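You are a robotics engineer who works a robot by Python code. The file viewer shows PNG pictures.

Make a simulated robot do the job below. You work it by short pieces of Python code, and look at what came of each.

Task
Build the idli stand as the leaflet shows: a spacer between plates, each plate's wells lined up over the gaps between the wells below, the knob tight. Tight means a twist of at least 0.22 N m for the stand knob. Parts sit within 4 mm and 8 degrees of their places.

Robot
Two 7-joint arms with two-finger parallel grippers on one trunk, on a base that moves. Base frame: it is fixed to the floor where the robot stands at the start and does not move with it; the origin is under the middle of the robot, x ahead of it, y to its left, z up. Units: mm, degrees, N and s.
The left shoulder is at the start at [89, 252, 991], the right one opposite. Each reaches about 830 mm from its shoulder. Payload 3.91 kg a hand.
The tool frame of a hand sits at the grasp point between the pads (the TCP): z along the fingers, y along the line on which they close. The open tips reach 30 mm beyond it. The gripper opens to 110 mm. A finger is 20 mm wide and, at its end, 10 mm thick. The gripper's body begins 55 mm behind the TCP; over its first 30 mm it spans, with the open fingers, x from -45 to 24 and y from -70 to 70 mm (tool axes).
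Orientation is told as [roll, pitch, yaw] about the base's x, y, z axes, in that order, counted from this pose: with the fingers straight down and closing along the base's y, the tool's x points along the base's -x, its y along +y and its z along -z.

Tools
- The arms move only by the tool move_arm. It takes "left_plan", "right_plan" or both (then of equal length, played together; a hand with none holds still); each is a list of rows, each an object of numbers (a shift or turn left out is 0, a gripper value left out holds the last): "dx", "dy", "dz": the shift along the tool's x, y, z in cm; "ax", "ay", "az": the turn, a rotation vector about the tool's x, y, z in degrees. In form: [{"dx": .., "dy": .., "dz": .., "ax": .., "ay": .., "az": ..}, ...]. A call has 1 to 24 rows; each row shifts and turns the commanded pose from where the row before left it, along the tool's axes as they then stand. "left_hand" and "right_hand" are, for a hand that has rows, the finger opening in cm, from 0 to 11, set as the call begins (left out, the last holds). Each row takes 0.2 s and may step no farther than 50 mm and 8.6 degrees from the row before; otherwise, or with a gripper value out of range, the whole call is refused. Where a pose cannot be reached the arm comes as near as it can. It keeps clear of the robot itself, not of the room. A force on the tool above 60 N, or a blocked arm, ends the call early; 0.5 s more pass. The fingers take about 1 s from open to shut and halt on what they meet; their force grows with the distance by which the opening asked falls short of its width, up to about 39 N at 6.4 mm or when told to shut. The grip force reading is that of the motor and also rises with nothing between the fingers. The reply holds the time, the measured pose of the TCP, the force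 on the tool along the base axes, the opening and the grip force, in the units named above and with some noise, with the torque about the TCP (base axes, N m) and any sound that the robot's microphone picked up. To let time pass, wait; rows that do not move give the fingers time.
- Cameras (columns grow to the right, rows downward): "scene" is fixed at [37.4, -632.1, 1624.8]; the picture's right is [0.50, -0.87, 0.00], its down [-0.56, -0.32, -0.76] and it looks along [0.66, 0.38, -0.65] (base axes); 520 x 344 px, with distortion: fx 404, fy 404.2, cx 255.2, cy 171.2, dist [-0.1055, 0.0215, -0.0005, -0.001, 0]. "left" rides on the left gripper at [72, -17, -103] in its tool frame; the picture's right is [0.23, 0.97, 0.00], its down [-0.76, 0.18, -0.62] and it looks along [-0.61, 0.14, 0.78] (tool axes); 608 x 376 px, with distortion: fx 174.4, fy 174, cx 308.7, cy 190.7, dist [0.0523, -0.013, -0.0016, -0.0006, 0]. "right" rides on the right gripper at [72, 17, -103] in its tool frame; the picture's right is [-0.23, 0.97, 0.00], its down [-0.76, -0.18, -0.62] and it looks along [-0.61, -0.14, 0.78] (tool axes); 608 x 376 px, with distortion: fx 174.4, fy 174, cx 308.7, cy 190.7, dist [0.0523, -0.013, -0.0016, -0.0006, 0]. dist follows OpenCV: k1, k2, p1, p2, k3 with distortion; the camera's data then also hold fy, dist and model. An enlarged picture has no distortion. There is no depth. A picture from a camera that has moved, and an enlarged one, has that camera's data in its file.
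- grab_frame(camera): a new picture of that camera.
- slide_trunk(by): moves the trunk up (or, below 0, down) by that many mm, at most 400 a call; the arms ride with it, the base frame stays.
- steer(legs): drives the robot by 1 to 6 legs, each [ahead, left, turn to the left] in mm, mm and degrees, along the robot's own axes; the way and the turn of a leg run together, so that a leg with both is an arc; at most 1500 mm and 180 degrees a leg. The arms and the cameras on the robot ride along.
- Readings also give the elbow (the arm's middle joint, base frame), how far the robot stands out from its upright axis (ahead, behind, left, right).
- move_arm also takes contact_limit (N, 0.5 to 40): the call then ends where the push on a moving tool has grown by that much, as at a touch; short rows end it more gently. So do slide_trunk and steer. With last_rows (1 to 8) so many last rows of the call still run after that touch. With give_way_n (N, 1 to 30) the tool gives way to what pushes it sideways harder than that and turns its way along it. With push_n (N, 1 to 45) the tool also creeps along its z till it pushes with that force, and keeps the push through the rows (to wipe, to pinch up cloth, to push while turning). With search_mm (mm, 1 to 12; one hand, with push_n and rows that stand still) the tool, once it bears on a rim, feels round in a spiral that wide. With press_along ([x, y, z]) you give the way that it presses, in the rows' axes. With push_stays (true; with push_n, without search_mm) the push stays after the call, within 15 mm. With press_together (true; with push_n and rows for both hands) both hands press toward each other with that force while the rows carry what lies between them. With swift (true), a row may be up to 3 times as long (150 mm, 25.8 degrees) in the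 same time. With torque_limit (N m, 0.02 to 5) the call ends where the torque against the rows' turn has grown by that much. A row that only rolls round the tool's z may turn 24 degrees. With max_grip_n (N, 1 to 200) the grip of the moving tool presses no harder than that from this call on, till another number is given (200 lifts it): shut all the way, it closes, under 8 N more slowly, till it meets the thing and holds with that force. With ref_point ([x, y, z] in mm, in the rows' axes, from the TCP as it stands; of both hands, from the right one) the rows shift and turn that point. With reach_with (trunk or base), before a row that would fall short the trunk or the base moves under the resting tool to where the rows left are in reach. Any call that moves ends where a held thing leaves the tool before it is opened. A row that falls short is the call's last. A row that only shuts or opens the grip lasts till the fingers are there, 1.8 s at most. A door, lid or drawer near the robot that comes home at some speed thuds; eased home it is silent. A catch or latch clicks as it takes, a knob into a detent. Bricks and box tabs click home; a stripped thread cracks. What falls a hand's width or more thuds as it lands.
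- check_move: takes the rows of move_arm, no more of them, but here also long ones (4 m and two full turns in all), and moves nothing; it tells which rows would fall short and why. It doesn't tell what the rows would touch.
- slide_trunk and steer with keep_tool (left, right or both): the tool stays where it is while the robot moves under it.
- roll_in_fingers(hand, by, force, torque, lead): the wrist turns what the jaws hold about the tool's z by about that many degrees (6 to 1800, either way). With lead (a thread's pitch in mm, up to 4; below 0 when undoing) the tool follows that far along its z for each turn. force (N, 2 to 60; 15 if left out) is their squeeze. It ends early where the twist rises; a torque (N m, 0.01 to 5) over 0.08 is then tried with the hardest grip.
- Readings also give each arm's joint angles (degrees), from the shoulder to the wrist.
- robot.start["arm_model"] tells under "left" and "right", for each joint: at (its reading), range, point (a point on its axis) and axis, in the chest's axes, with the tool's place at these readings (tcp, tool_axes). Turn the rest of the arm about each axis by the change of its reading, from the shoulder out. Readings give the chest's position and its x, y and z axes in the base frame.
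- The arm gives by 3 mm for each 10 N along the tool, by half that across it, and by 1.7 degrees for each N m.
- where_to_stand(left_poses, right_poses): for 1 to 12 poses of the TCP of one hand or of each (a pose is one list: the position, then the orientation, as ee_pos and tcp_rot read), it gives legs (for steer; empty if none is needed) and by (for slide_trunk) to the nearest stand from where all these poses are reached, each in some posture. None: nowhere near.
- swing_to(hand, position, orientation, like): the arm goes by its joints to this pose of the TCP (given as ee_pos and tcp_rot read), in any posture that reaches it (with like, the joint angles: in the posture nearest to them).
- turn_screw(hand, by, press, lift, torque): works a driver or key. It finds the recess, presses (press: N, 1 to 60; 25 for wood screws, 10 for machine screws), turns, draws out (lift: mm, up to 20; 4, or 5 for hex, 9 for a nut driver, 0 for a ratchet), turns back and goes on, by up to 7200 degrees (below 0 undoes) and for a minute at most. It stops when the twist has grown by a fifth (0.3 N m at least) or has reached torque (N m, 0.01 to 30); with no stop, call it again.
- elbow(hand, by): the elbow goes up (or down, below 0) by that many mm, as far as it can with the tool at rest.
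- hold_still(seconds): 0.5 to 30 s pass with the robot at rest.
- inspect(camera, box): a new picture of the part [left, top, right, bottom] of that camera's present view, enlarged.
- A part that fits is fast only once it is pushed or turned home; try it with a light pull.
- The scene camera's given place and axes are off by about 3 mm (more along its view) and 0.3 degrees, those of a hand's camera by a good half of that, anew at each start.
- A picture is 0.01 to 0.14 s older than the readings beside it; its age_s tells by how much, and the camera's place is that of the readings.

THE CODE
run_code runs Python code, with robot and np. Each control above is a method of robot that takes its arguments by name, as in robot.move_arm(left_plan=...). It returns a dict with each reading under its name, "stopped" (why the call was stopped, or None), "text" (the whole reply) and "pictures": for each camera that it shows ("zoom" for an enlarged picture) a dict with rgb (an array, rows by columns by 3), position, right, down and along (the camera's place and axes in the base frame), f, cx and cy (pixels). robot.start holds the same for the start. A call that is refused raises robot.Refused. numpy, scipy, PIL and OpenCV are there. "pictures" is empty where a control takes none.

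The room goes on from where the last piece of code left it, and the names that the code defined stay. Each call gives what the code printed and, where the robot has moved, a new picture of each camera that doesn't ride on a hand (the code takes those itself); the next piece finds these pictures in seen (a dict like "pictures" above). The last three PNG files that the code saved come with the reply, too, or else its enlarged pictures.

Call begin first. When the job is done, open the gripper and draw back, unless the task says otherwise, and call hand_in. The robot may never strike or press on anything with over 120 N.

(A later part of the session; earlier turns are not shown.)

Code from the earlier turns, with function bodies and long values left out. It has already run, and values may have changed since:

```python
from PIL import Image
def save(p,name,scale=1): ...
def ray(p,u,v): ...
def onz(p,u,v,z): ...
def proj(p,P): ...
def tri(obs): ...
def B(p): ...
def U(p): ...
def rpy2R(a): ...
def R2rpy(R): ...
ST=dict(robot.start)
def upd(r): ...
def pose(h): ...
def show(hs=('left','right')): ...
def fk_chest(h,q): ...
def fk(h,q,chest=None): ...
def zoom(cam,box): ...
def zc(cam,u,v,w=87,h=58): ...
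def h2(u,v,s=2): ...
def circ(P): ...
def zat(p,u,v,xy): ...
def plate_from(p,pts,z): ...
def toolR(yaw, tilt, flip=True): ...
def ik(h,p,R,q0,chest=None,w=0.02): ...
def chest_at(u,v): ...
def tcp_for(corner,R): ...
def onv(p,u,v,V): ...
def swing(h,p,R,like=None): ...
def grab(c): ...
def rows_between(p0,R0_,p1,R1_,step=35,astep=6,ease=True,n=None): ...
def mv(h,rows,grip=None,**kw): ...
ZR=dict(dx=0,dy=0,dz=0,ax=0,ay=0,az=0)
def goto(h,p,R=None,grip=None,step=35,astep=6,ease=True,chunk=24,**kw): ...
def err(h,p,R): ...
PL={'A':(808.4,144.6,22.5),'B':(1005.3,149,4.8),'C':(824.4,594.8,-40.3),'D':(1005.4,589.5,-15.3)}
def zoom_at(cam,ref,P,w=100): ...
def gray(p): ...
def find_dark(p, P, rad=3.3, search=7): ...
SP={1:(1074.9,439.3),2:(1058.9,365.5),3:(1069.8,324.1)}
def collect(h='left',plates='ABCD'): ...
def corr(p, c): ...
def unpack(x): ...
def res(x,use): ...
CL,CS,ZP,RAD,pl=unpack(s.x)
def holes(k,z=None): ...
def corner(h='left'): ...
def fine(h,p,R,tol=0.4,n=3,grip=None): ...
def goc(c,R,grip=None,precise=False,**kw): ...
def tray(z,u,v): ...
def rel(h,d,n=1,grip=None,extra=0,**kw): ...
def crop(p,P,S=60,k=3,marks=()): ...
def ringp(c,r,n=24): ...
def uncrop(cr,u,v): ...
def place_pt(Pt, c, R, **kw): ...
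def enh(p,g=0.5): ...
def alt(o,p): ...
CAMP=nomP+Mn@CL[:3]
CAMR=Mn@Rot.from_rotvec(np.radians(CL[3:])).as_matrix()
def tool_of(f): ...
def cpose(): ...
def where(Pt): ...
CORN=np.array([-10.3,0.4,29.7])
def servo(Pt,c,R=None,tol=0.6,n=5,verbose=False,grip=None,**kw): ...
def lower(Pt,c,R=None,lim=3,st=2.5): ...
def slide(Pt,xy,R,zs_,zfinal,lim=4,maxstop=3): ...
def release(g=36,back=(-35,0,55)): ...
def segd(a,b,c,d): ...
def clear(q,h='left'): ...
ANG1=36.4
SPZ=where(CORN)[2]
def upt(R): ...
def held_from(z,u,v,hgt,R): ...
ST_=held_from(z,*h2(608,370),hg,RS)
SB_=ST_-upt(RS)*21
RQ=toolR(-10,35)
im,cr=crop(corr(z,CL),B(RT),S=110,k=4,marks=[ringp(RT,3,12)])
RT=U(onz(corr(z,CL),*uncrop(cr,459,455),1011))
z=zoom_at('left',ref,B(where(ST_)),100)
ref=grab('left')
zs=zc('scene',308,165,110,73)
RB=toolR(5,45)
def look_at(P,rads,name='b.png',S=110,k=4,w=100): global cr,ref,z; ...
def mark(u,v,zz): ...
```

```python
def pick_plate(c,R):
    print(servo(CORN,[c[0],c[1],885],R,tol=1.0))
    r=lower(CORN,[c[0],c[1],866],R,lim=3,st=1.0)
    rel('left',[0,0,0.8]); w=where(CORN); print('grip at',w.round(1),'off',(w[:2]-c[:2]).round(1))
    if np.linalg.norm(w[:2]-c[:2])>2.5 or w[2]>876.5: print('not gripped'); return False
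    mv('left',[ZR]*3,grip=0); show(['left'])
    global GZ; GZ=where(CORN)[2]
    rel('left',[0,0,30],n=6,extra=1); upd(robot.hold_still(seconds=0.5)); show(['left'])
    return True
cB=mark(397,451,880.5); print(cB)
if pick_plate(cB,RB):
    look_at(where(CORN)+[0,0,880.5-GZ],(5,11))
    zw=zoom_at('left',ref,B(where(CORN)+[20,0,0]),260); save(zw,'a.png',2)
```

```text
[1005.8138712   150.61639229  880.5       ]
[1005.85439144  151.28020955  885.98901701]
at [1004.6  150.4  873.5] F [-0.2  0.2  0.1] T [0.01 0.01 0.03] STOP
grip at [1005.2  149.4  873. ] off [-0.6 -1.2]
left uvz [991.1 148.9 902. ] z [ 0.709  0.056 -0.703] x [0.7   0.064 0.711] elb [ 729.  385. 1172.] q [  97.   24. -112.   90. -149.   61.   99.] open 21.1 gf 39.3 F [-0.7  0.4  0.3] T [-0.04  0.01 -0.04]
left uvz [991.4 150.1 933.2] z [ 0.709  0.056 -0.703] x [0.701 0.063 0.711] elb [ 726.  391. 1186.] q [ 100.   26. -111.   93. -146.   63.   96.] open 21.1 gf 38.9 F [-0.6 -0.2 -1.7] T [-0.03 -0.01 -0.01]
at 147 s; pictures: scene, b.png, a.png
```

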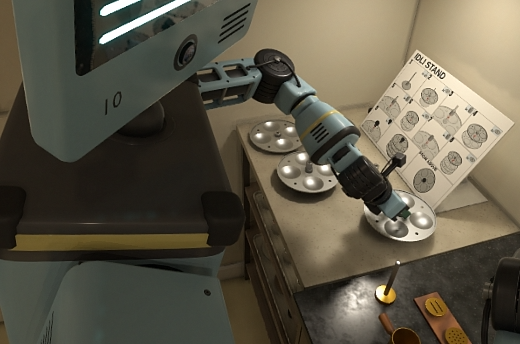

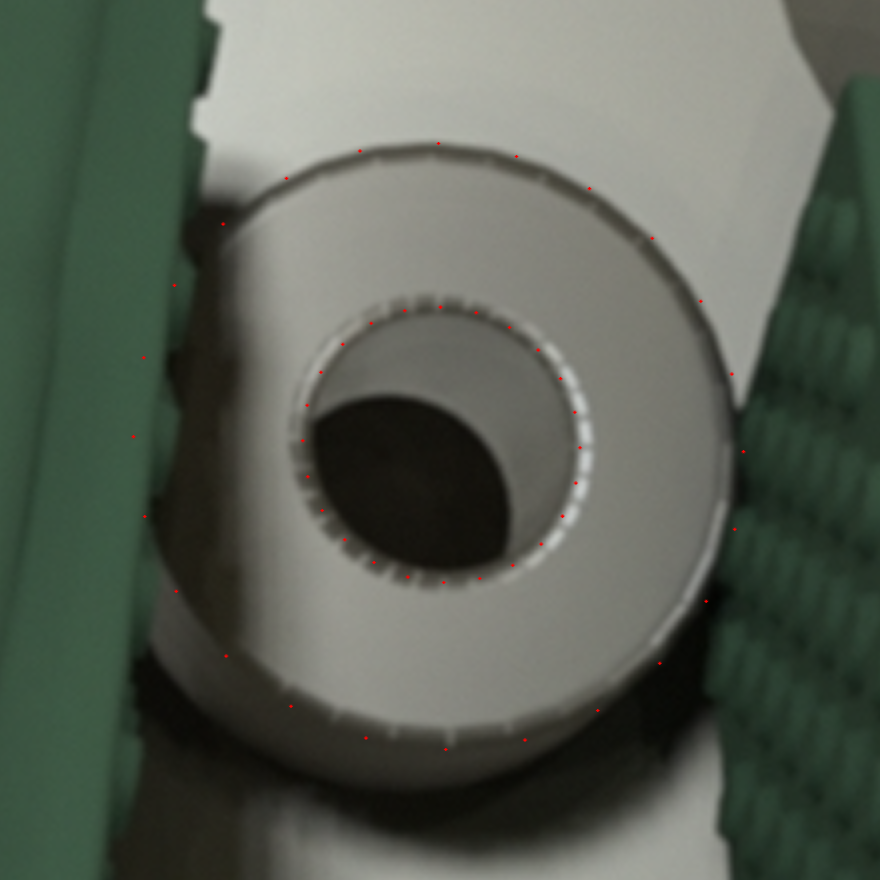

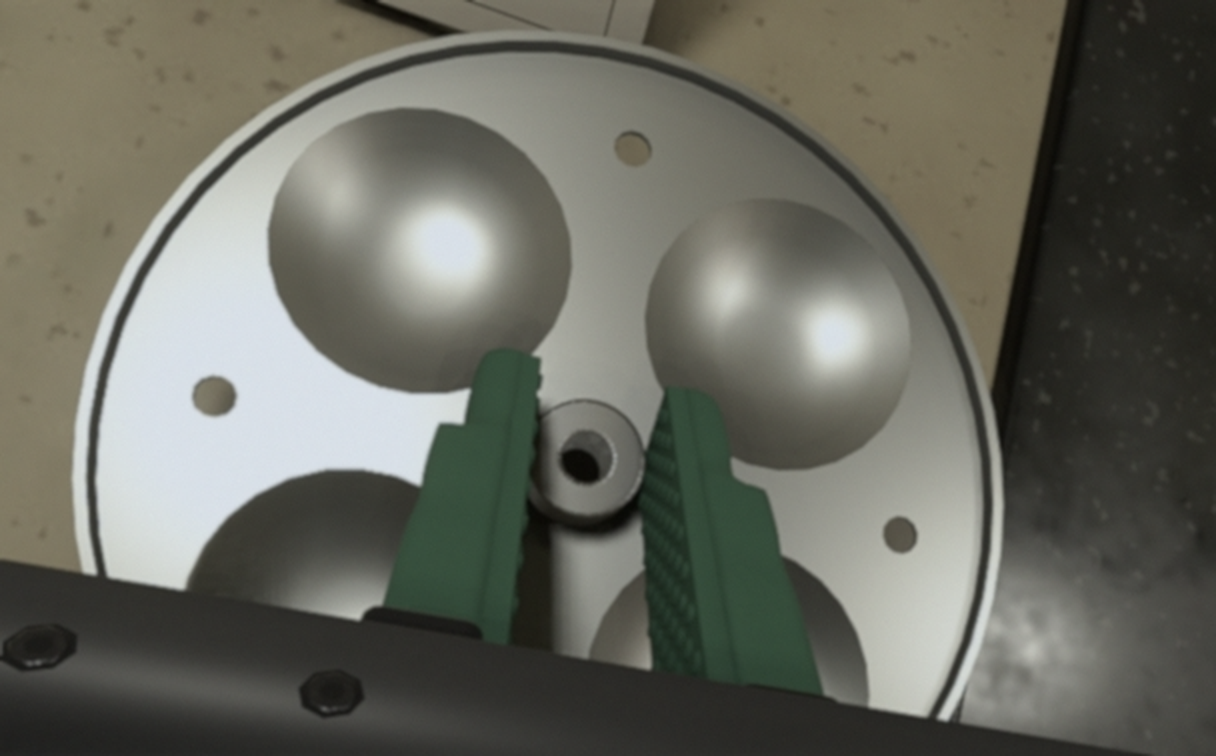

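```python
def held_plate(zw,pts,HTt,Rg):
    # returns hole angle relative to the hand's heading, and a check of the centre
    n=upt(Rg); P=[]
    for u,v in pts:
        o,d=tray(zw,*h2(u,v)); P.append(U(Rg@(o+d*((HTt-n*11-o)@n)/(d@n)-HTt)))
    P=np.array(P); a=np.degrees(np.angle(np.exp(4j*np.arctan2(P[:,1],P[:,0])).mean())/4)
    print('radii',np.linalg.norm(P[:,:2],axis=1).round(1),'angles',np.degrees(np.arctan2(P[:,1],P[:,0])).round(1)); return a
def look_pt(HTt,Rg,below=8):
    n=upt(Rg); mid=HTt-n*6; dr=(mid-CAMP)/np.linalg.norm(mid-CAMP); return mid+dr*((6+below)/(dr@-n))
def wrap90(a): return (a+45)%90-45
HT=held_from(z,*uncrop(cr,443,441),880.5-GZ,RB); a=held_plate(zw,[(632,148),(214,395),(900,535)],HT,RB); print(HT,a)
yaw=5+wrap90(ANG1+45-a); print(yaw); RP=toolR(yaw,45)
place_pt(HT,[985,160,1065],RB,step=25); place_pt(HT,[RT[0],RT[1],1065],RP,step=25); show(['left'])
LK=look_pt(HT,RP); place_pt(LK,RT,RP,step=10); print(servo(LK,RT,RP,tol=1.0,n=3)); show(['left'])
ref=grab('left'); z=zoom_at('left',ref,B(where(HT)),100)
im,cr=crop(enh(corr(z,CL)),B(where(HT)),S=55,k=8,marks=[ringp(RT,3,16),ringp(where(HT),5,16)]); Image.fromarray(im).save('a.png')
```

```text
radii [68.2 68.4 67.8] angles [  5.1  94.5 -85.3]
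[-4.99600527  0.4585237  24.59249663] 4.749389815459508
-8.349389815459503
left uvz [ 837.9  382.7 1083.2] z [ 0.702 -0.102 -0.705] x [ 0.697 -0.103  0.71 ] elb [ 468.  600. 1231.] q [ 121.   86. -108.  133. -124.   54.   50.] open 21.1 gf 39.3 F [-0.2 -0.2 -1.1] T [0.02 0.02 0.02]
[ 850.25945212  378.08760671 1009.92854824]
left uvz [ 833.4  382.1 1051. ] z [ 0.695 -0.101 -0.712] x [ 0.704 -0.104  0.702] elb [ 471.  602. 1228.] q [ 116.   86. -110.  133. -130.   51.   53.] open 21.1 gf 39.3 F [ 0.6  0.3 -1.8] T [0.01 0.03 0.01]
at 155 s; pictures: scene, a.png
```

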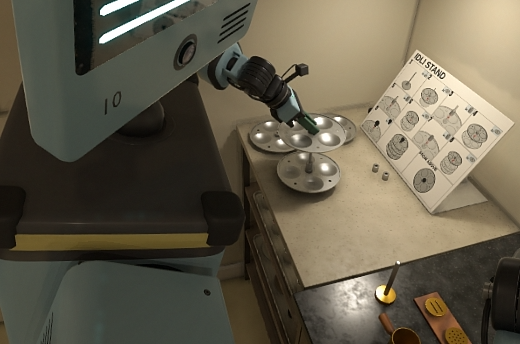

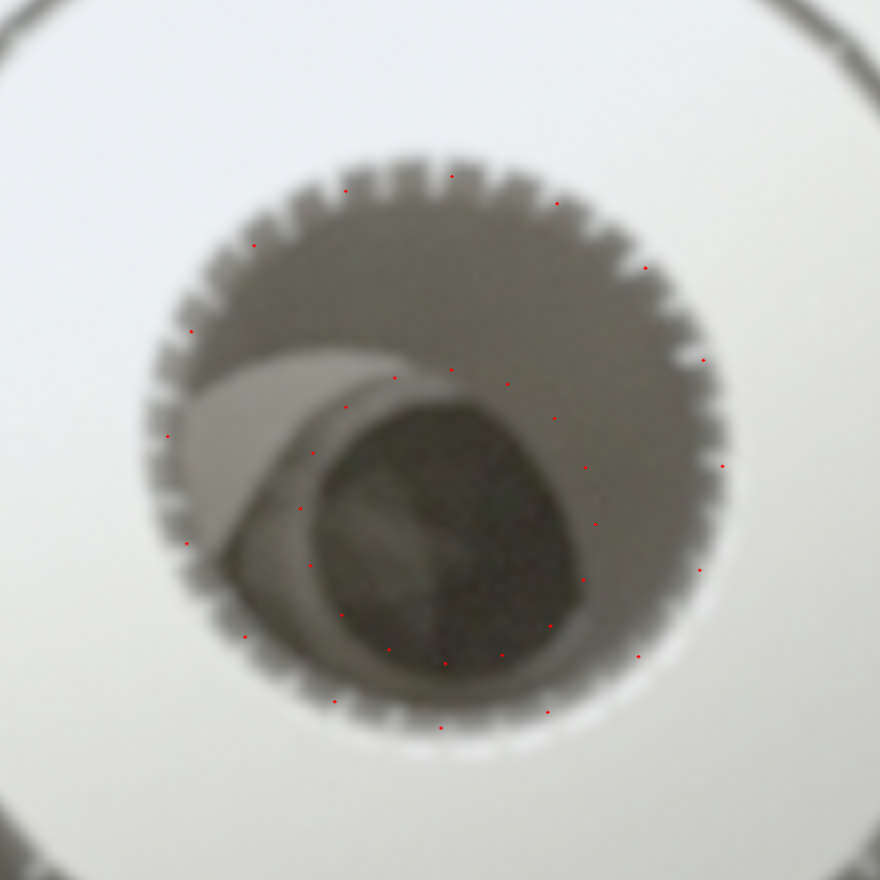

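```python
RT=mark(455,540,1011); print(RT)
def thread_plate(seat):
    print(servo(HT,[RT[0],RT[1],1028],RP,n=6))
    r=lower(HT,[RT[0],RT[1],1008],RP,st=1.5)
    if r['stopped'] and where(HT)[2]>1012: print('caught on the tip'); return False
    zs_=list(np.arange(985,seat+10,-24.))+[seat+10,seat-7]
    r=slide(HT,RT,RP,zs_,seat+1,maxstop=4)
    for i in range(3):
        w=where(HT)
        if w[2]>seat+8: break
        r=lower(HT,[RT[0],RT[1],w[2]-5],RP,lim=4,st=0.8)
        if r['stopped'] and abs(where(HT)[2]-w[2])<1: break
    show(['left']); return True
thread_plate(932)
ref=grab('left'); save(ref,'a.png',2)
zs=zc('scene',305,155,130,87); save(zs,'c.png',2)
```

```text
[ 849.74220033  377.05304157 1011.        ]
[ 849.50253177  377.4481116  1027.91706828]
at [ 851.2  377.1 1008.2] F [-0.4  0.4  1.3] T [ 0.01 -0.01  0.03] 
at [ 851.   377.1 1008.2] F [-0.9  0.1  0.4] T [0.01 0.02 0.01] STOP
at [ 851.   377.  1008.2] F [-0.2  0.2 -1.2] T [ 0.03 -0.03 -0.01] STOP
at [ 851.   377.1 1008.2] F [0.6 0.  0.7] T [ 0.06 -0.01 -0.01] STOP
at [849.5 375.8 986. ] F [ 1.7  3.8 -2.2] T [0.04 0.   0.05] STOP
left uvz [ 834.5  379.4 1007. ] z [ 0.699 -0.101 -0.708] x [ 0.702 -0.096  0.706] elb [ 483.  597. 1222.] q [ 109.   84. -111.  131. -141.   46.   60.] open 21.1 gf 38.9 F [ 1.7  3.8 -2.2] T [0.04 0.   0.05]
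STOPPED stopped in row 10 (left hand): the force on the tool changed by as much as was asked; the commanded pose now lies on the row's line, as far along as the tool got
at 168 s; pictures: scene, a.png, c.png
```

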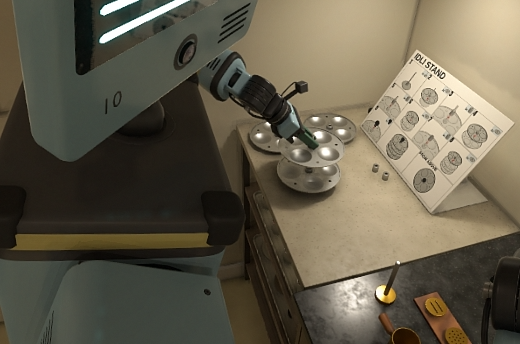

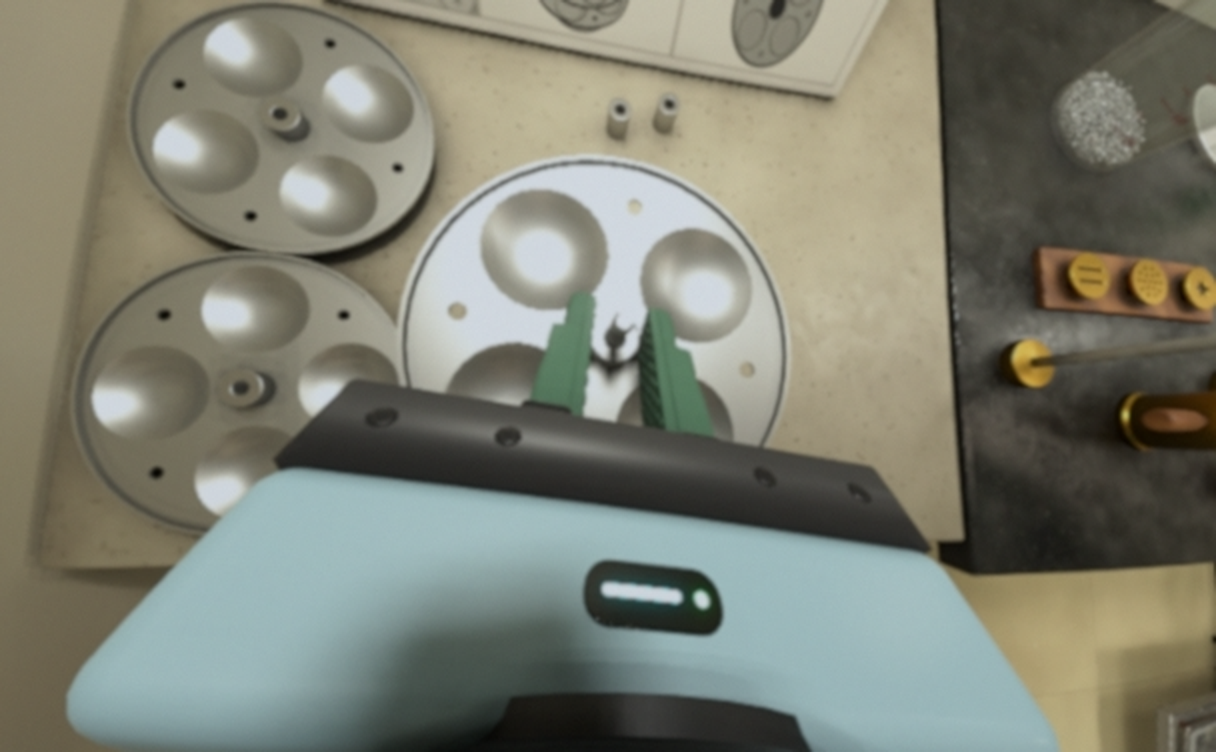

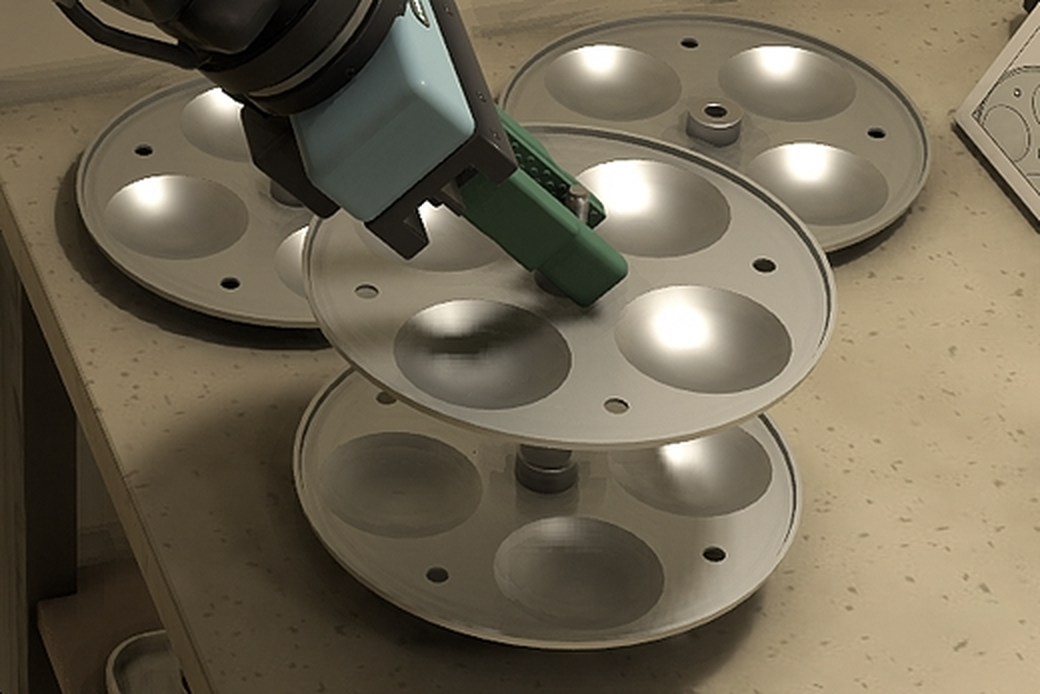

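```python
def finish_slide(Pt,R,seat,xy):
    zs_=[zz for zz in (985,962,940) if seat+12<zz<where(Pt)[2]-5]+[seat+8,seat-7]
    r=slide(Pt,xy,R,zs_,seat-2,lim=5,maxstop=5)
    for i in range(3):
        w=where(Pt)
        if w[2]>seat+8: break
        r=lower(Pt,[xy[0],xy[1],w[2]-5],R,lim=4,st=0.8)
        if r['stopped'] and abs(where(Pt)[2]-w[2])<1: break
    show(['left'])
RT=np.array([850.0,377.3,1011])
finish_slide(HT,RP,932,RT)
zs=zc('scene',305,155,130,87); save(zs,'c.png',2)
```

```text
at [849.3 376.7 964. ] F [ 1.3 -1.6 -0.8] T [-0.04 -0.08 -0.01] 
at [849.9 377.9 940.8] F [ 1.8 -3.3  0.3] T [-0.12 -0.08 -0.06] 
at [849.8 376.5 931.6] F [ 0.1 -2.2  0.7] T [-0.12 -0.06 -0.04] STOP
at [850.1 377.8 931.3] F [ 0.5 -3.   0. ] T [-0.09  0.01 -0.09] STOP
left uvz [836.3 381.8 952.8] z [ 0.699 -0.106 -0.707] x [ 0.7   -0.101  0.707] elb [ 498.  597. 1208.] q [ 100.   81. -113.  127. -153.   41.   69.] open 21.1 gf 38.9 F [ 0.5 -3.   0. ] T [-0.09  0.01 -0.09]
STOPPED stopped in row 6 (left hand): the force on the tool changed by as much as was asked; the commanded pose now lies on the row's line, as far along as the tool got
at 177 s; pictures: scene, c.png
```

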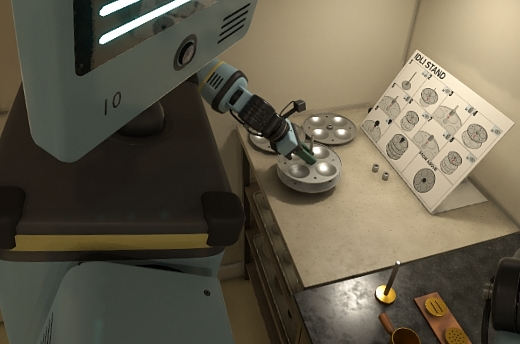

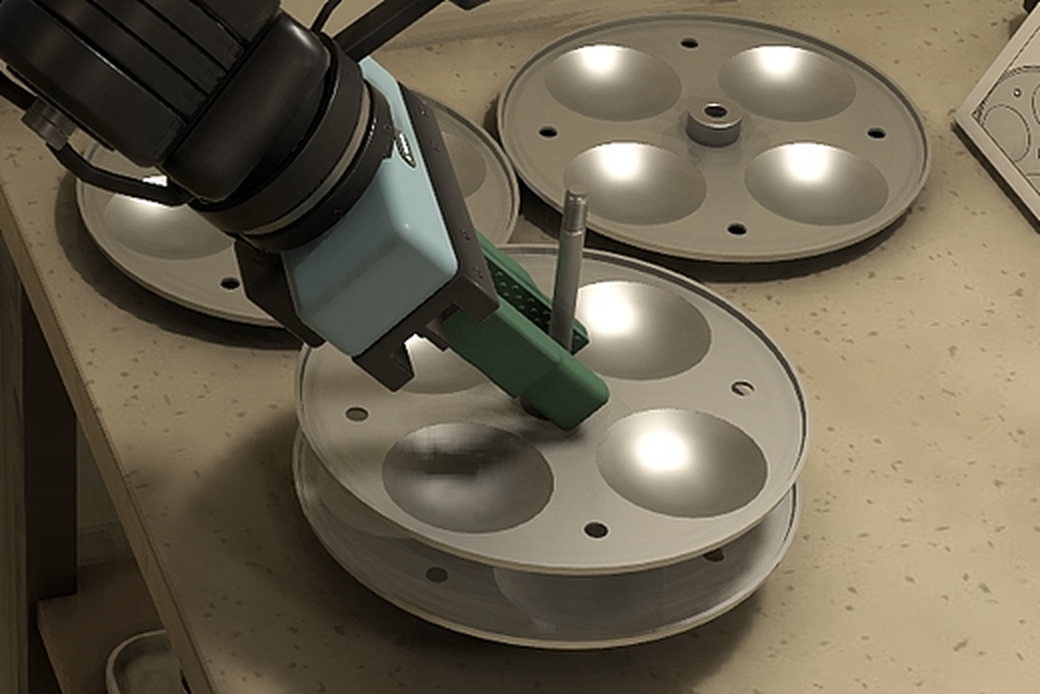

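```python
release(); goc([825,377,1045],RP)
zs=zc('scene',308,160,110,73); save(zs,'c.png',2)
SP[2]=np.array([1055.3,360.3,877]); SP[3]=np.array([1066.6,320.2,877])
RS=toolR(-35,25)
goc([1030,340,1040],RS,grip=30); show(['left']); print(clear(ST['left_joint angles']))
goc([SP[3][0]-5,SP[3][1],950],RS); show(['left']); c_=clear(ST['left_joint angles']); print(c_)
if c_['fore']>140:
    goc([SP[3][0],SP[3][1],897],RS,step=15); show(['left']); print(clear(ST['left_joint angles']))
look_at(SP[3],(5,9))
```

```text
left uvz [1025.1  342.9 1069.4] z [ 0.347 -0.243 -0.906] x [ 0.742 -0.519  0.424] elb [ 668.  492. 1248.] q [111.  46. -98.  72. -80.  63. -11.] open 30.3 gf 0.1 F [0.  0.  0.2] T [0.   0.01 0.  ]
{'fore': 238, 'hand': 195, 'elb': [670.0, 492.0, 1250.0], 'wr': [960.0, 389.0, 1241.0]}
left uvz [1061.7  322.9  981.4] z [ 0.346 -0.245 -0.906] x [ 0.742 -0.519  0.424] elb [ 701.  449. 1204.] q [101.  36. -97.  57. -80.  56. -17.] open 30.3 gf 0.1 F [-0.  -1.3  0.1] T [ 0.02 -0.02  0.  ]
{'fore': 168, 'hand': 191, 'elb': [703.0, 447.0, 1205.0], 'wr': [997.0, 369.0, 1154.0]}
left uvz [1063.1  324.8  928.9] z [ 0.347 -0.243 -0.906] x [ 0.742 -0.519  0.424] elb [ 706.  436. 1176.] q [ 95.  34. -97.  52. -80.  52. -20.] open 30.3 gf 0.1 F [-0.1  0.1 -1.3] T [-0.02  0.01  0.02]
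{'fore': 125, 'hand': 171, 'elb': [706.0, 435.0, 1176.0], 'wr': [998.0, 370.0, 1100.0]}
at 186 s; pictures: scene, c.png, b.png
```

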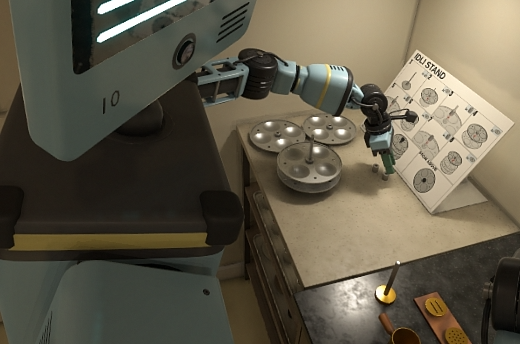

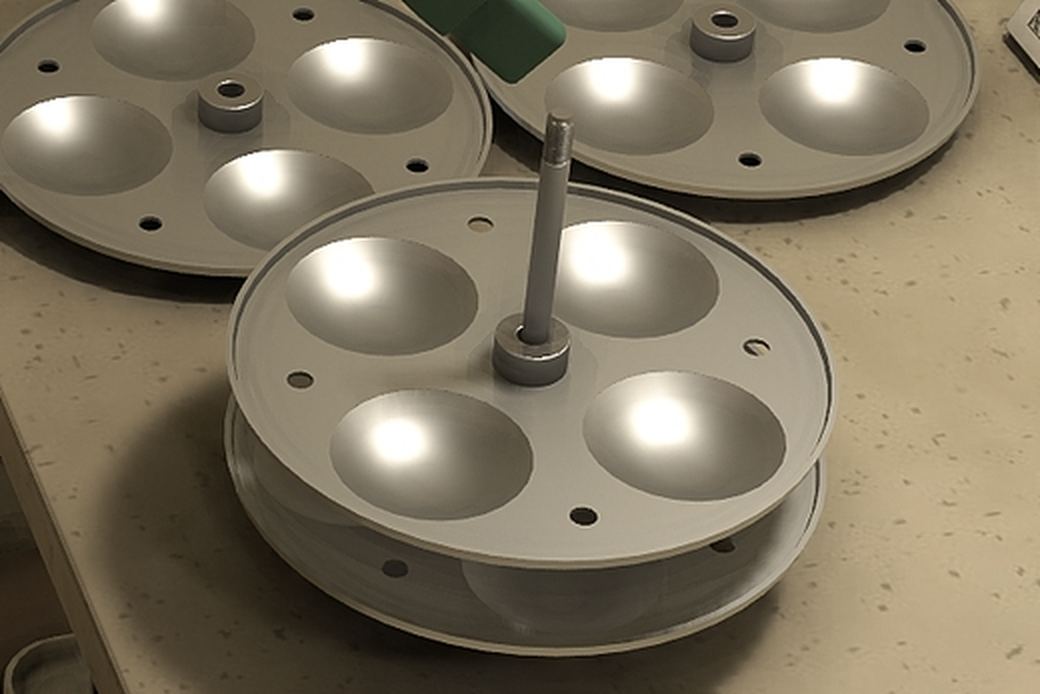

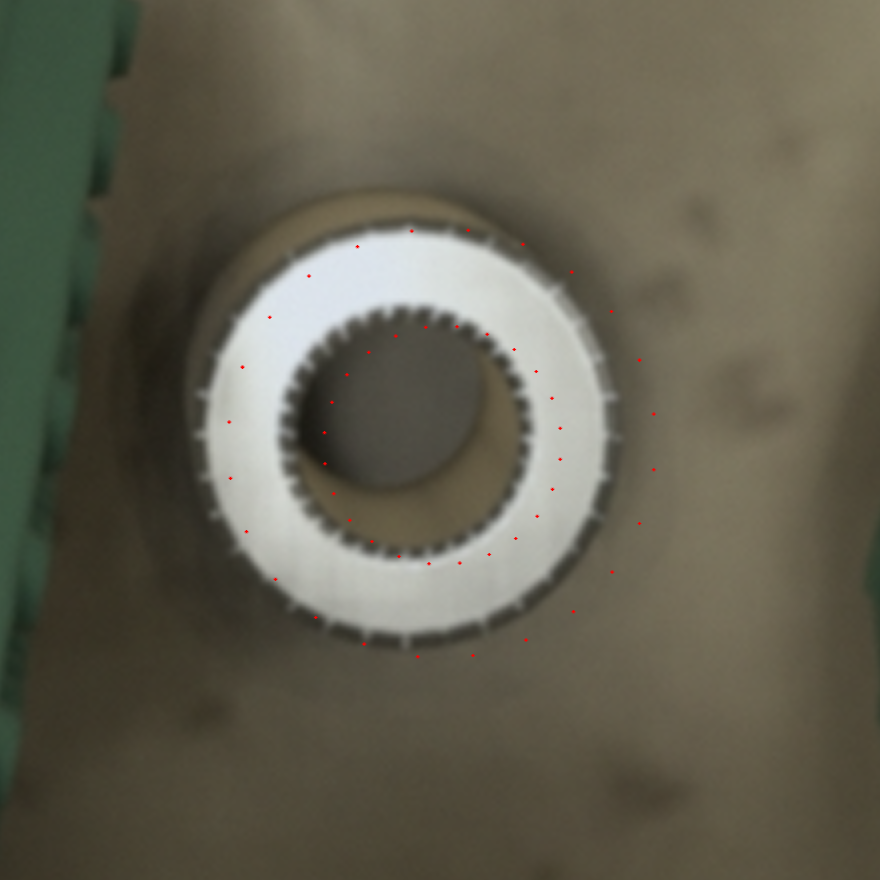

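```python
print(plate_from(corr(zs,CS),[h2(*x) for x in [(300,380),(480,224),(757,347),(583,516)]],921))
def pick_spacer(c,R):
    global SPZ
    print(servo(CORN,[c[0],c[1],885],R,tol=1.0))
    r=lower(CORN,[c[0],c[1],864],R,lim=3)
    if r['stopped']: return False
    print(servo(CORN,[c[0],c[1],864],R,tol=1.5,n=2)); print(clear(ST['left_joint angles']))
    mv('left',[ZR]*3,grip=0); show(['left']); SPZ=where(CORN)[2]
    rel('left',[0,0,25],n=4); upd(robot.hold_still(seconds=0.5)); show(['left']); return True
c3=mark(406,432,877); print(c3)
if pick_spacer(c3,RS): look_at(where(CORN)+[0,0,877-SPZ],(5,9))
```

```text
(array([850.80501539, 378.47677658, 921.        ]), np.float64(-8.553844237532411), array([68.4103587 , 68.60903317, 68.60389588, 68.48486869]))
[1067.72905927  321.3764995   877.        ]
[1067.18858276  321.05053909  884.0956606 ]
at [1068.1  320.7  864.1] F [-0.8  0.7  0.5] T [ 0.02 -0.02  0.  ] 
[1068.0949801   320.66416731  864.12022952]
{'fore': 100, 'hand': 160, 'elb': [709.0, 423.0, 1158.0], 'wr': [999.0, 369.0, 1068.0]}
left uvz [1064.   325.1  896.8] z [ 0.346 -0.249 -0.905] x [ 0.737 -0.525  0.426] elb [ 711.  424. 1156.] q [ 92.  32. -96.  47. -79.  50. -25.] open 15.7 gf 39.5 F [1.2 0.6 1.5] T [ 0.05 -0.02 -0.02]
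left uvz [1065.2  324.6  921.6] z [ 0.346 -0.248 -0.905] x [ 0.738 -0.524  0.426] elb [ 710.  431. 1171.] q [ 94.  33. -96.  50. -80.  52. -22.] open 15.7 gf 38.3 F [ 0.1 -0.6 -0.1] T [ 0.04 -0.04  0.02]
at 193 s; pictures: scene, b.png
```

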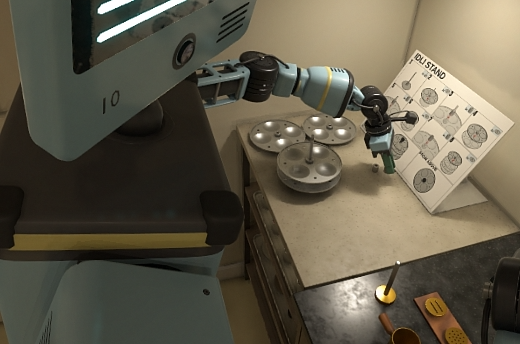

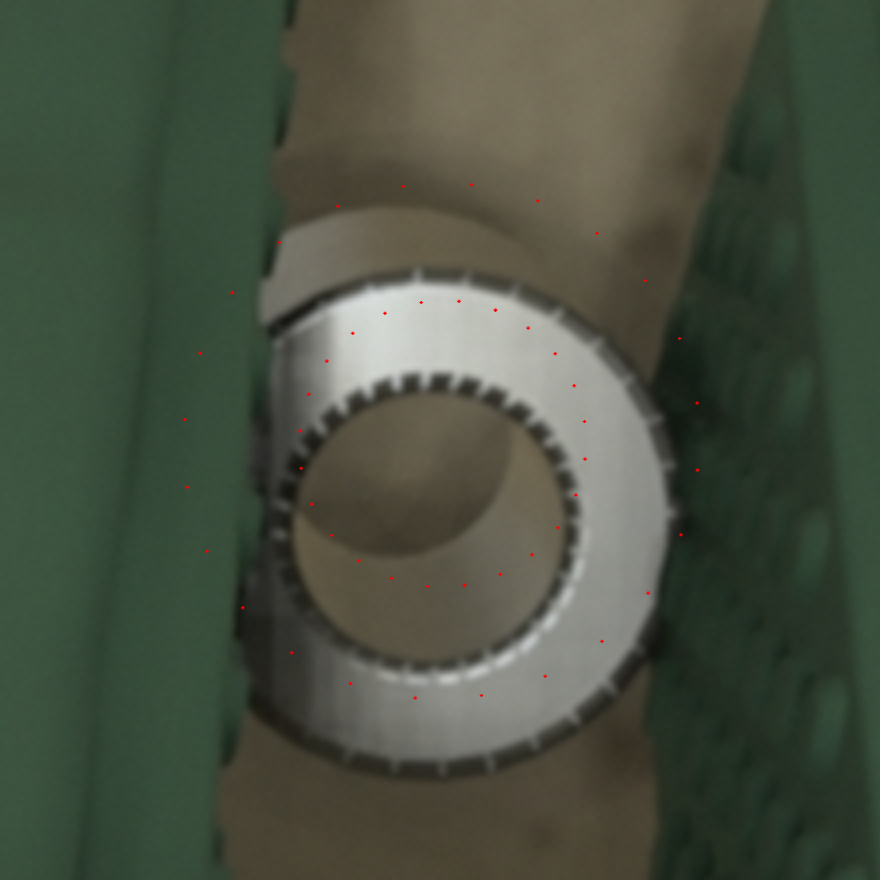

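```python
hg=877-SPZ; ST_=held_from(z,*uncrop(cr,428,528),hg,RS); SB_=held_from(z,*uncrop(cr,392,432),hg-19.5,RS)
print(hg,ST_,SB_,U(RS@(ST_-SB_)), U(RS@(SB_-CORN)), 'dia', 510/4/z['f']*((ST_-CAMP)@CAMR[:,2]))
im,cr=crop(enh(corr(z,CL),.7),B(where(CORN)),S=110,k=4,marks=[ringp(where(ST_),5,24),ringp(where(SB_),5,24),ringp(where(SB_),8.8,24)]); Image.fromarray(im).save('b.png')
zs=zc('scene',386,165); save(zs,'c.png',2)
```

```text
11.560080719030793 [-8.07979125  0.51967425 17.98016254] [-15.69898416   0.58991824  35.94314396] [-0.52177098  0.45110005 19.5       ] [-1.95585404  1.13765639 -7.93991928] dia 17.802999587086454
at 193 s; pictures: b.png, c.png
```

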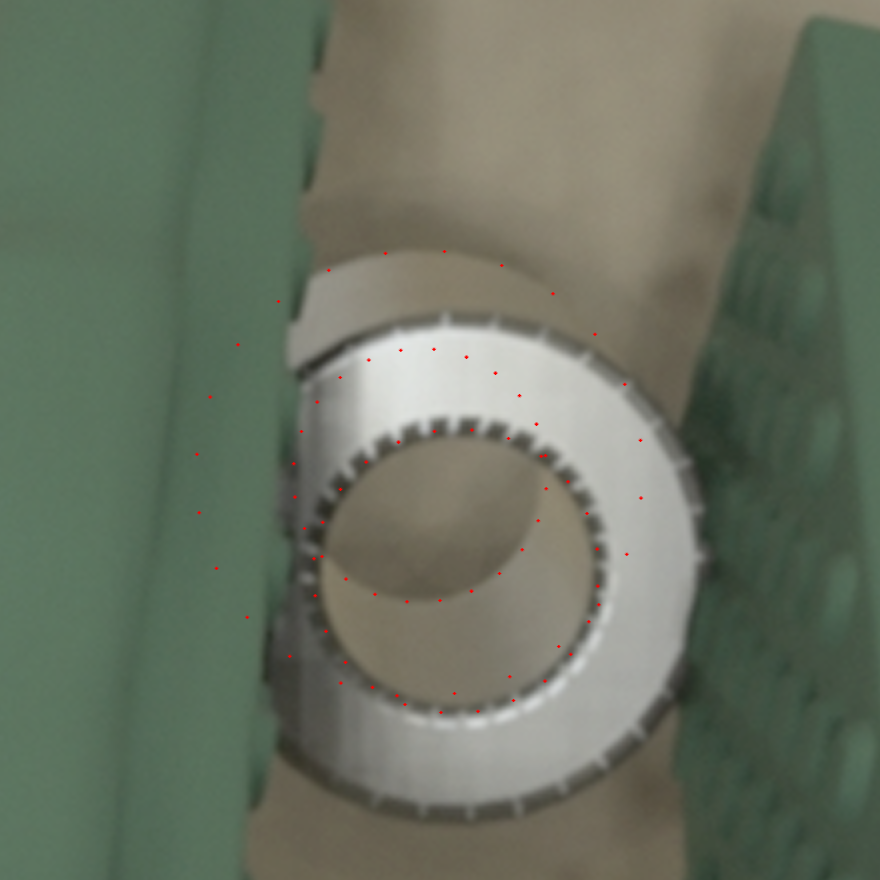

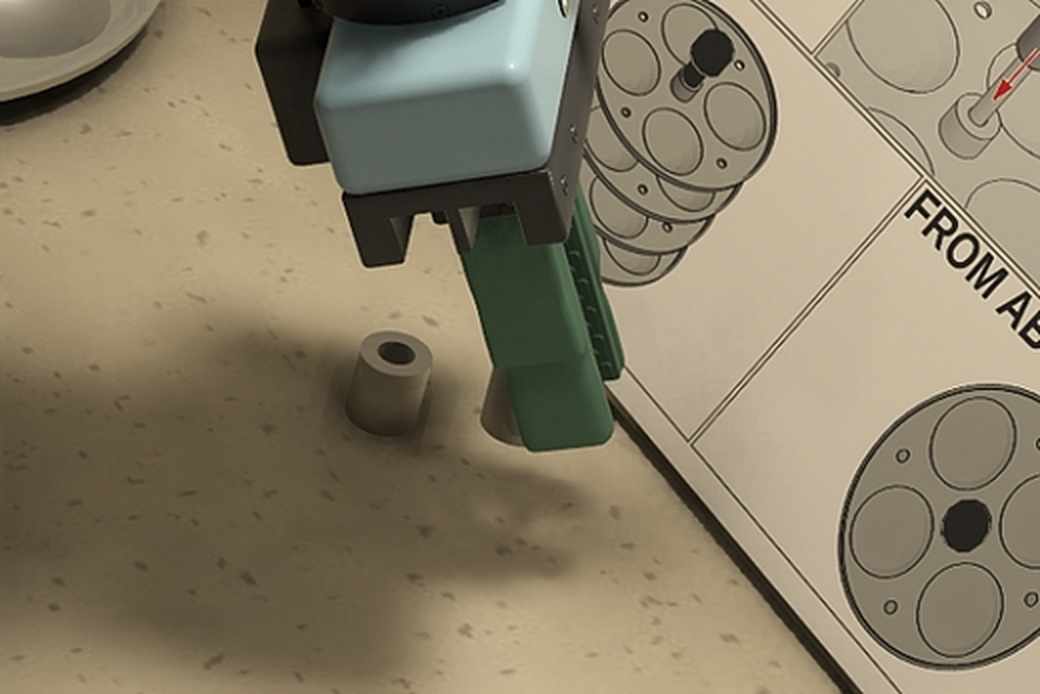

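```python
RQ=toolR(-10,23); print(U(RQ@(ST_-SB_)))
ax_=(ST_-SB_)/np.linalg.norm(ST_-SB_); SB_=ST_-ax_*21; SM_=(ST_+SB_)/2
goc([1045,330,1060],RS); goc([900,370,1060],RQ); show(['left'])
place_pt(SB_,[RT[0],RT[1],1024],RQ,step=20); print(servo(SB_,[RT[0]-1,RT[1]+1,1017],RQ,tol=1.0)); show(['left'])
ref=grab('left'); z=zoom_at('left',ref,B(where(ST_)),100)
im,cr=crop(enh(corr(z,CL)),B(where(ST_)),S=55,k=8,marks=[ringp(RT,3,16),ringp(where(ST_),5,16)]); Image.fromarray(im).save('a.png')
```

```text
[7.08466796e-03 7.00783976e-02 1.95120674e+01]
left uvz [ 899.8  370.3 1093.3] z [ 0.385 -0.065 -0.92 ] x [ 0.906 -0.161  0.391] elb [ 576.  564. 1265.] q [ 120.   66. -102.  108.  -96.   70.   34.] open 15.7 gf 38.9 F [ 0.   0.  -0.1] T [0.   0.   0.02]
[ 848.74057209  377.36783778 1018.22233964]
left uvz [ 847.9  379.8 1059.2] z [ 0.386 -0.071 -0.92 ] x [ 0.907 -0.15   0.392] elb [ 532.  587. 1250.] q [ 119.   74. -105.  119. -101.   68.   38.] open 15.7 gf 39.5 F [ 0.2 -0.5 -0.8] T [-0.01  0.02  0.02]
at 199 s; pictures: scene, a.png
```

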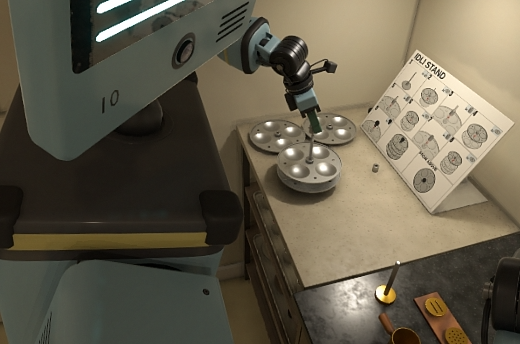

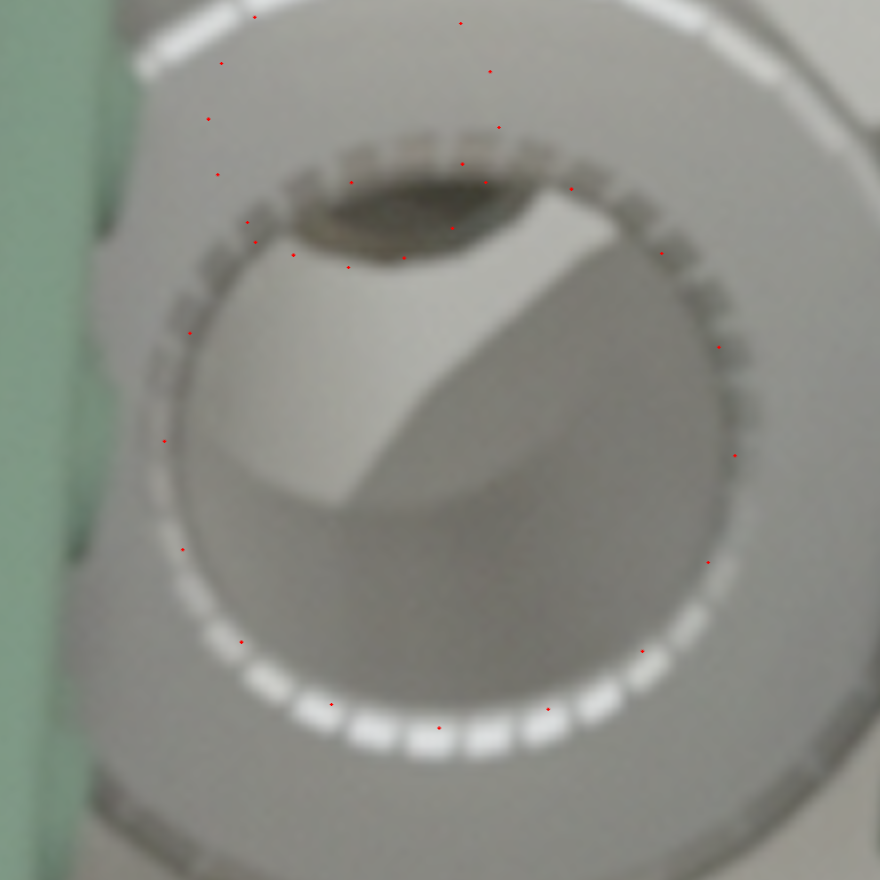

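```python
T_=mark(398,85,1011); print(T_); RT=(T_*0.7+RT*0.3)
print(servo(SB_,[RT[0],RT[1],1016],RQ,n=6))
r=lower(SB_,[RT[0],RT[1],990],RQ,st=1.5)
if where(SB_)[2]<1003:
    finish_slide(SB_,RQ,931,RT)
zs=zc('scene',305,150,130,87); save(zs,'c.png',2)
```

```text
[ 850.80578322  376.41230056 1011.        ]
[ 850.67130502  376.17574846 1017.30778812]
at [ 851.   374.6 1009.3] F [ 0.6 -0.6 -0.3] T [-0.01  0.03 -0.05] STOP
at 205 s; pictures: scene, c.png
```

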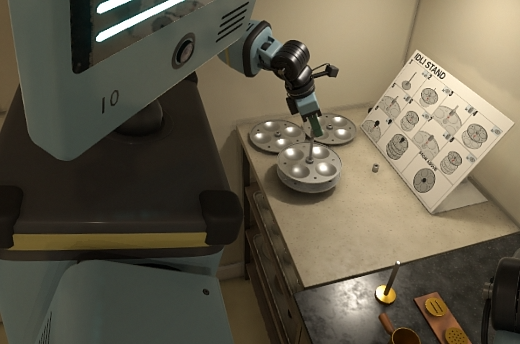

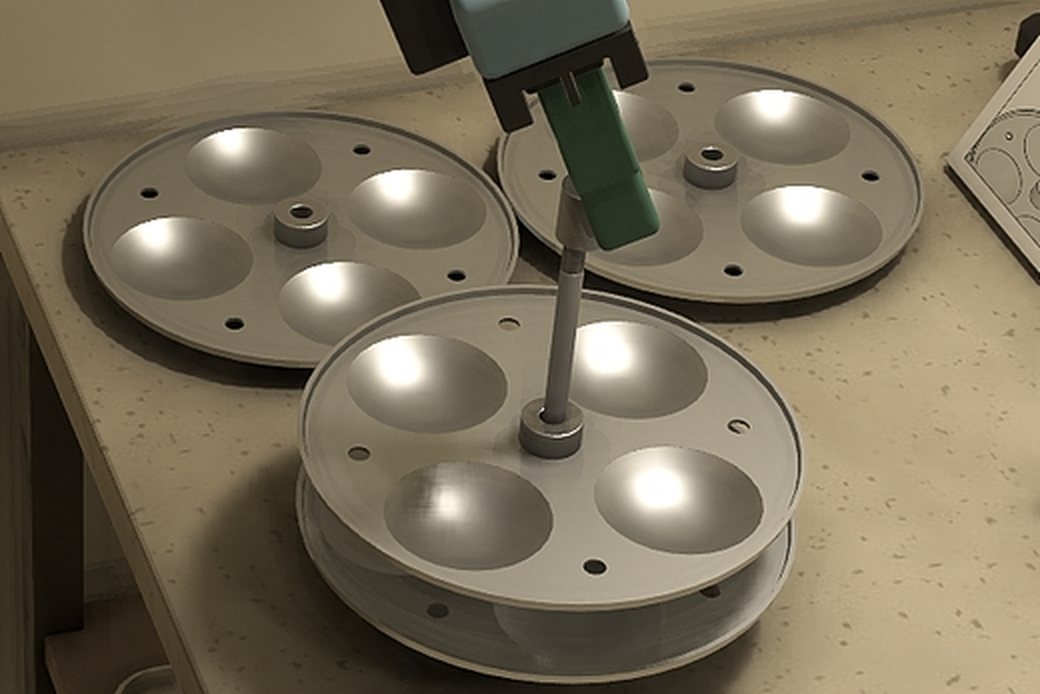

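```python
def enter(Pt,R,ztop,zin,tries=4):
    # ztop: height of Pt at which the part's underside is level with the rod's tip
    for i in range(tries):
        print('servo',servo(Pt,[RT[0],RT[1],ztop+2.5],R,n=6,tol=0.7).round(1))
        r=lower(Pt,[RT[0],RT[1],ztop-7],R,st=1.2)
        if where(Pt)[2]<ztop-4: return True
        rel('left',[0,0,3])
    return False
RT=np.array([850.4,377.0,1011])
rel('left',[0,0,3])
if enter(SB_,RQ,1010.5,0):
    finish_slide(SB_,RQ,931,RT)
zs=zc('scene',305,150,130,87); save(zs,'c.png',2)
```

```text
servo [ 850.9  377.5 1014. ]
at [ 850.8  377.  1003.1] F [-0.4  2.   0.8] T [0.03 0.03 0.01] 
at [849.7 377.3 986.3] F [ 0.1  0.  -0.8] T [-0.02 -0.01 -0.01] 
at [850.  376.3 959.9] F [-1.   1.1  0.1] T [ 0.01  0.03 -0.02] 
at [849.5 377.5 939.8] F [-0.1  0.1 -0.3] T [0.03 0.01 0.  ] 
at [849.8 376.6 930. ] F [-2.7  0.6  0. ] T [-0.03  0.04  0.03] STOP
at [849.8 376.7 929.9] F [-2.9 -0.9 -0.4] T [-0.01  0.04  0.02] STOP
left uvz [849.9 378.6 970.6] z [ 0.382 -0.065 -0.922] x [ 0.908 -0.162  0.388] elb [ 548.  582. 1223.] q [ 107.   72. -108.  117. -112.   58.   42.] open 15.7 gf 39.1 F [-2.9 -0.9 -0.4] T [-0.01  0.04  0.02]
STOPPED stopped in row 4 (left hand): the force on the tool changed by as much as was asked; the commanded pose now lies on the row's line, as far along as the tool got
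at 220 s; pictures: scene, c.png
```

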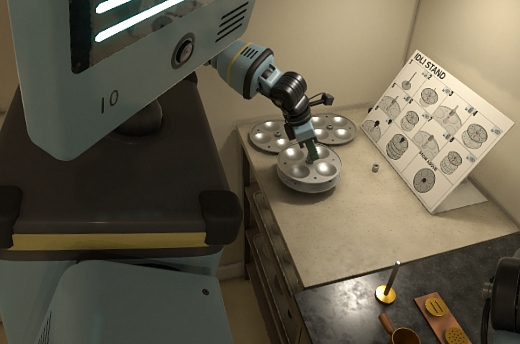

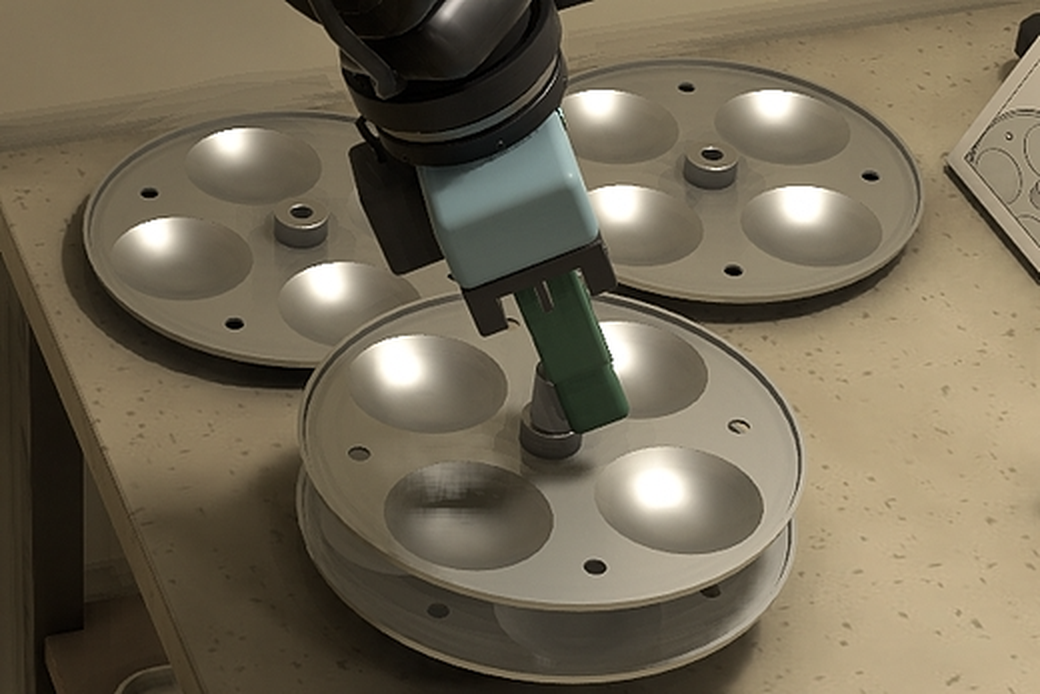

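```python
release(g=32,back=(-25,0,55)); goc([825,377,1045],RQ)
RC=toolR(22,45)
goc([828,500,1045],toolR(10,40),grip=34); show(['left'])
goc([PL['C'][0]-1,PL['C'][1],1000],RC); show(['left']); print(ST['stands out'])
goc([PL['C'][0]-1,PL['C'][1],900],RC,step=20); show(['left']); print(clear(ST['left_joint angles']),ST['stands out'])
look_at(np.array([*PL['C'][:2],880.5]),(5,11)); save(ref,'a.png',2)
```

```text
left uvz [ 816.5  500.7 1073.4] z [ 0.641  0.112 -0.759] x [0.747 0.137 0.651] elb [ 410.  608. 1223.] q [ 110.   96.  -97.  126. -120.   59.   49.] open 33.7 gf 0.1 F [-1.1 -0.1  0.9] T [ 0.01 -0.01  0.01]
left uvz [ 812.3  584.4 1027.6] z [ 0.65   0.268 -0.711] x [0.66  0.263 0.703] elb [ 397.  606. 1219.] q [ 108.   99. -105.  118. -134.   50.   58.] open 33.7 gf 0.0 F [-0.1 -0.4 -0.9] T [ 0.    0.01 -0.04]
[536.0, 280.0, 648.0, 603.0]
left uvz [816.1 584.7 929.7] z [ 0.656  0.264 -0.707] x [0.657 0.263 0.707] elb [ 431.  609. 1213.] q [  99.   92. -115.  111. -154.   38.   79.] open 33.7 gf 0.1 F [-0.5  0.2 -0.1] T [ 0.01  0.01 -0.02]
{'fore': 230, 'hand': 205, 'elb': [432.0, 606.0, 1215.0], 'wr': [691.0, 534.0, 1064.0]} [536.0, 280.0, 647.0, 603.0]
at 229 s; pictures: scene, b.png, a.png
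```

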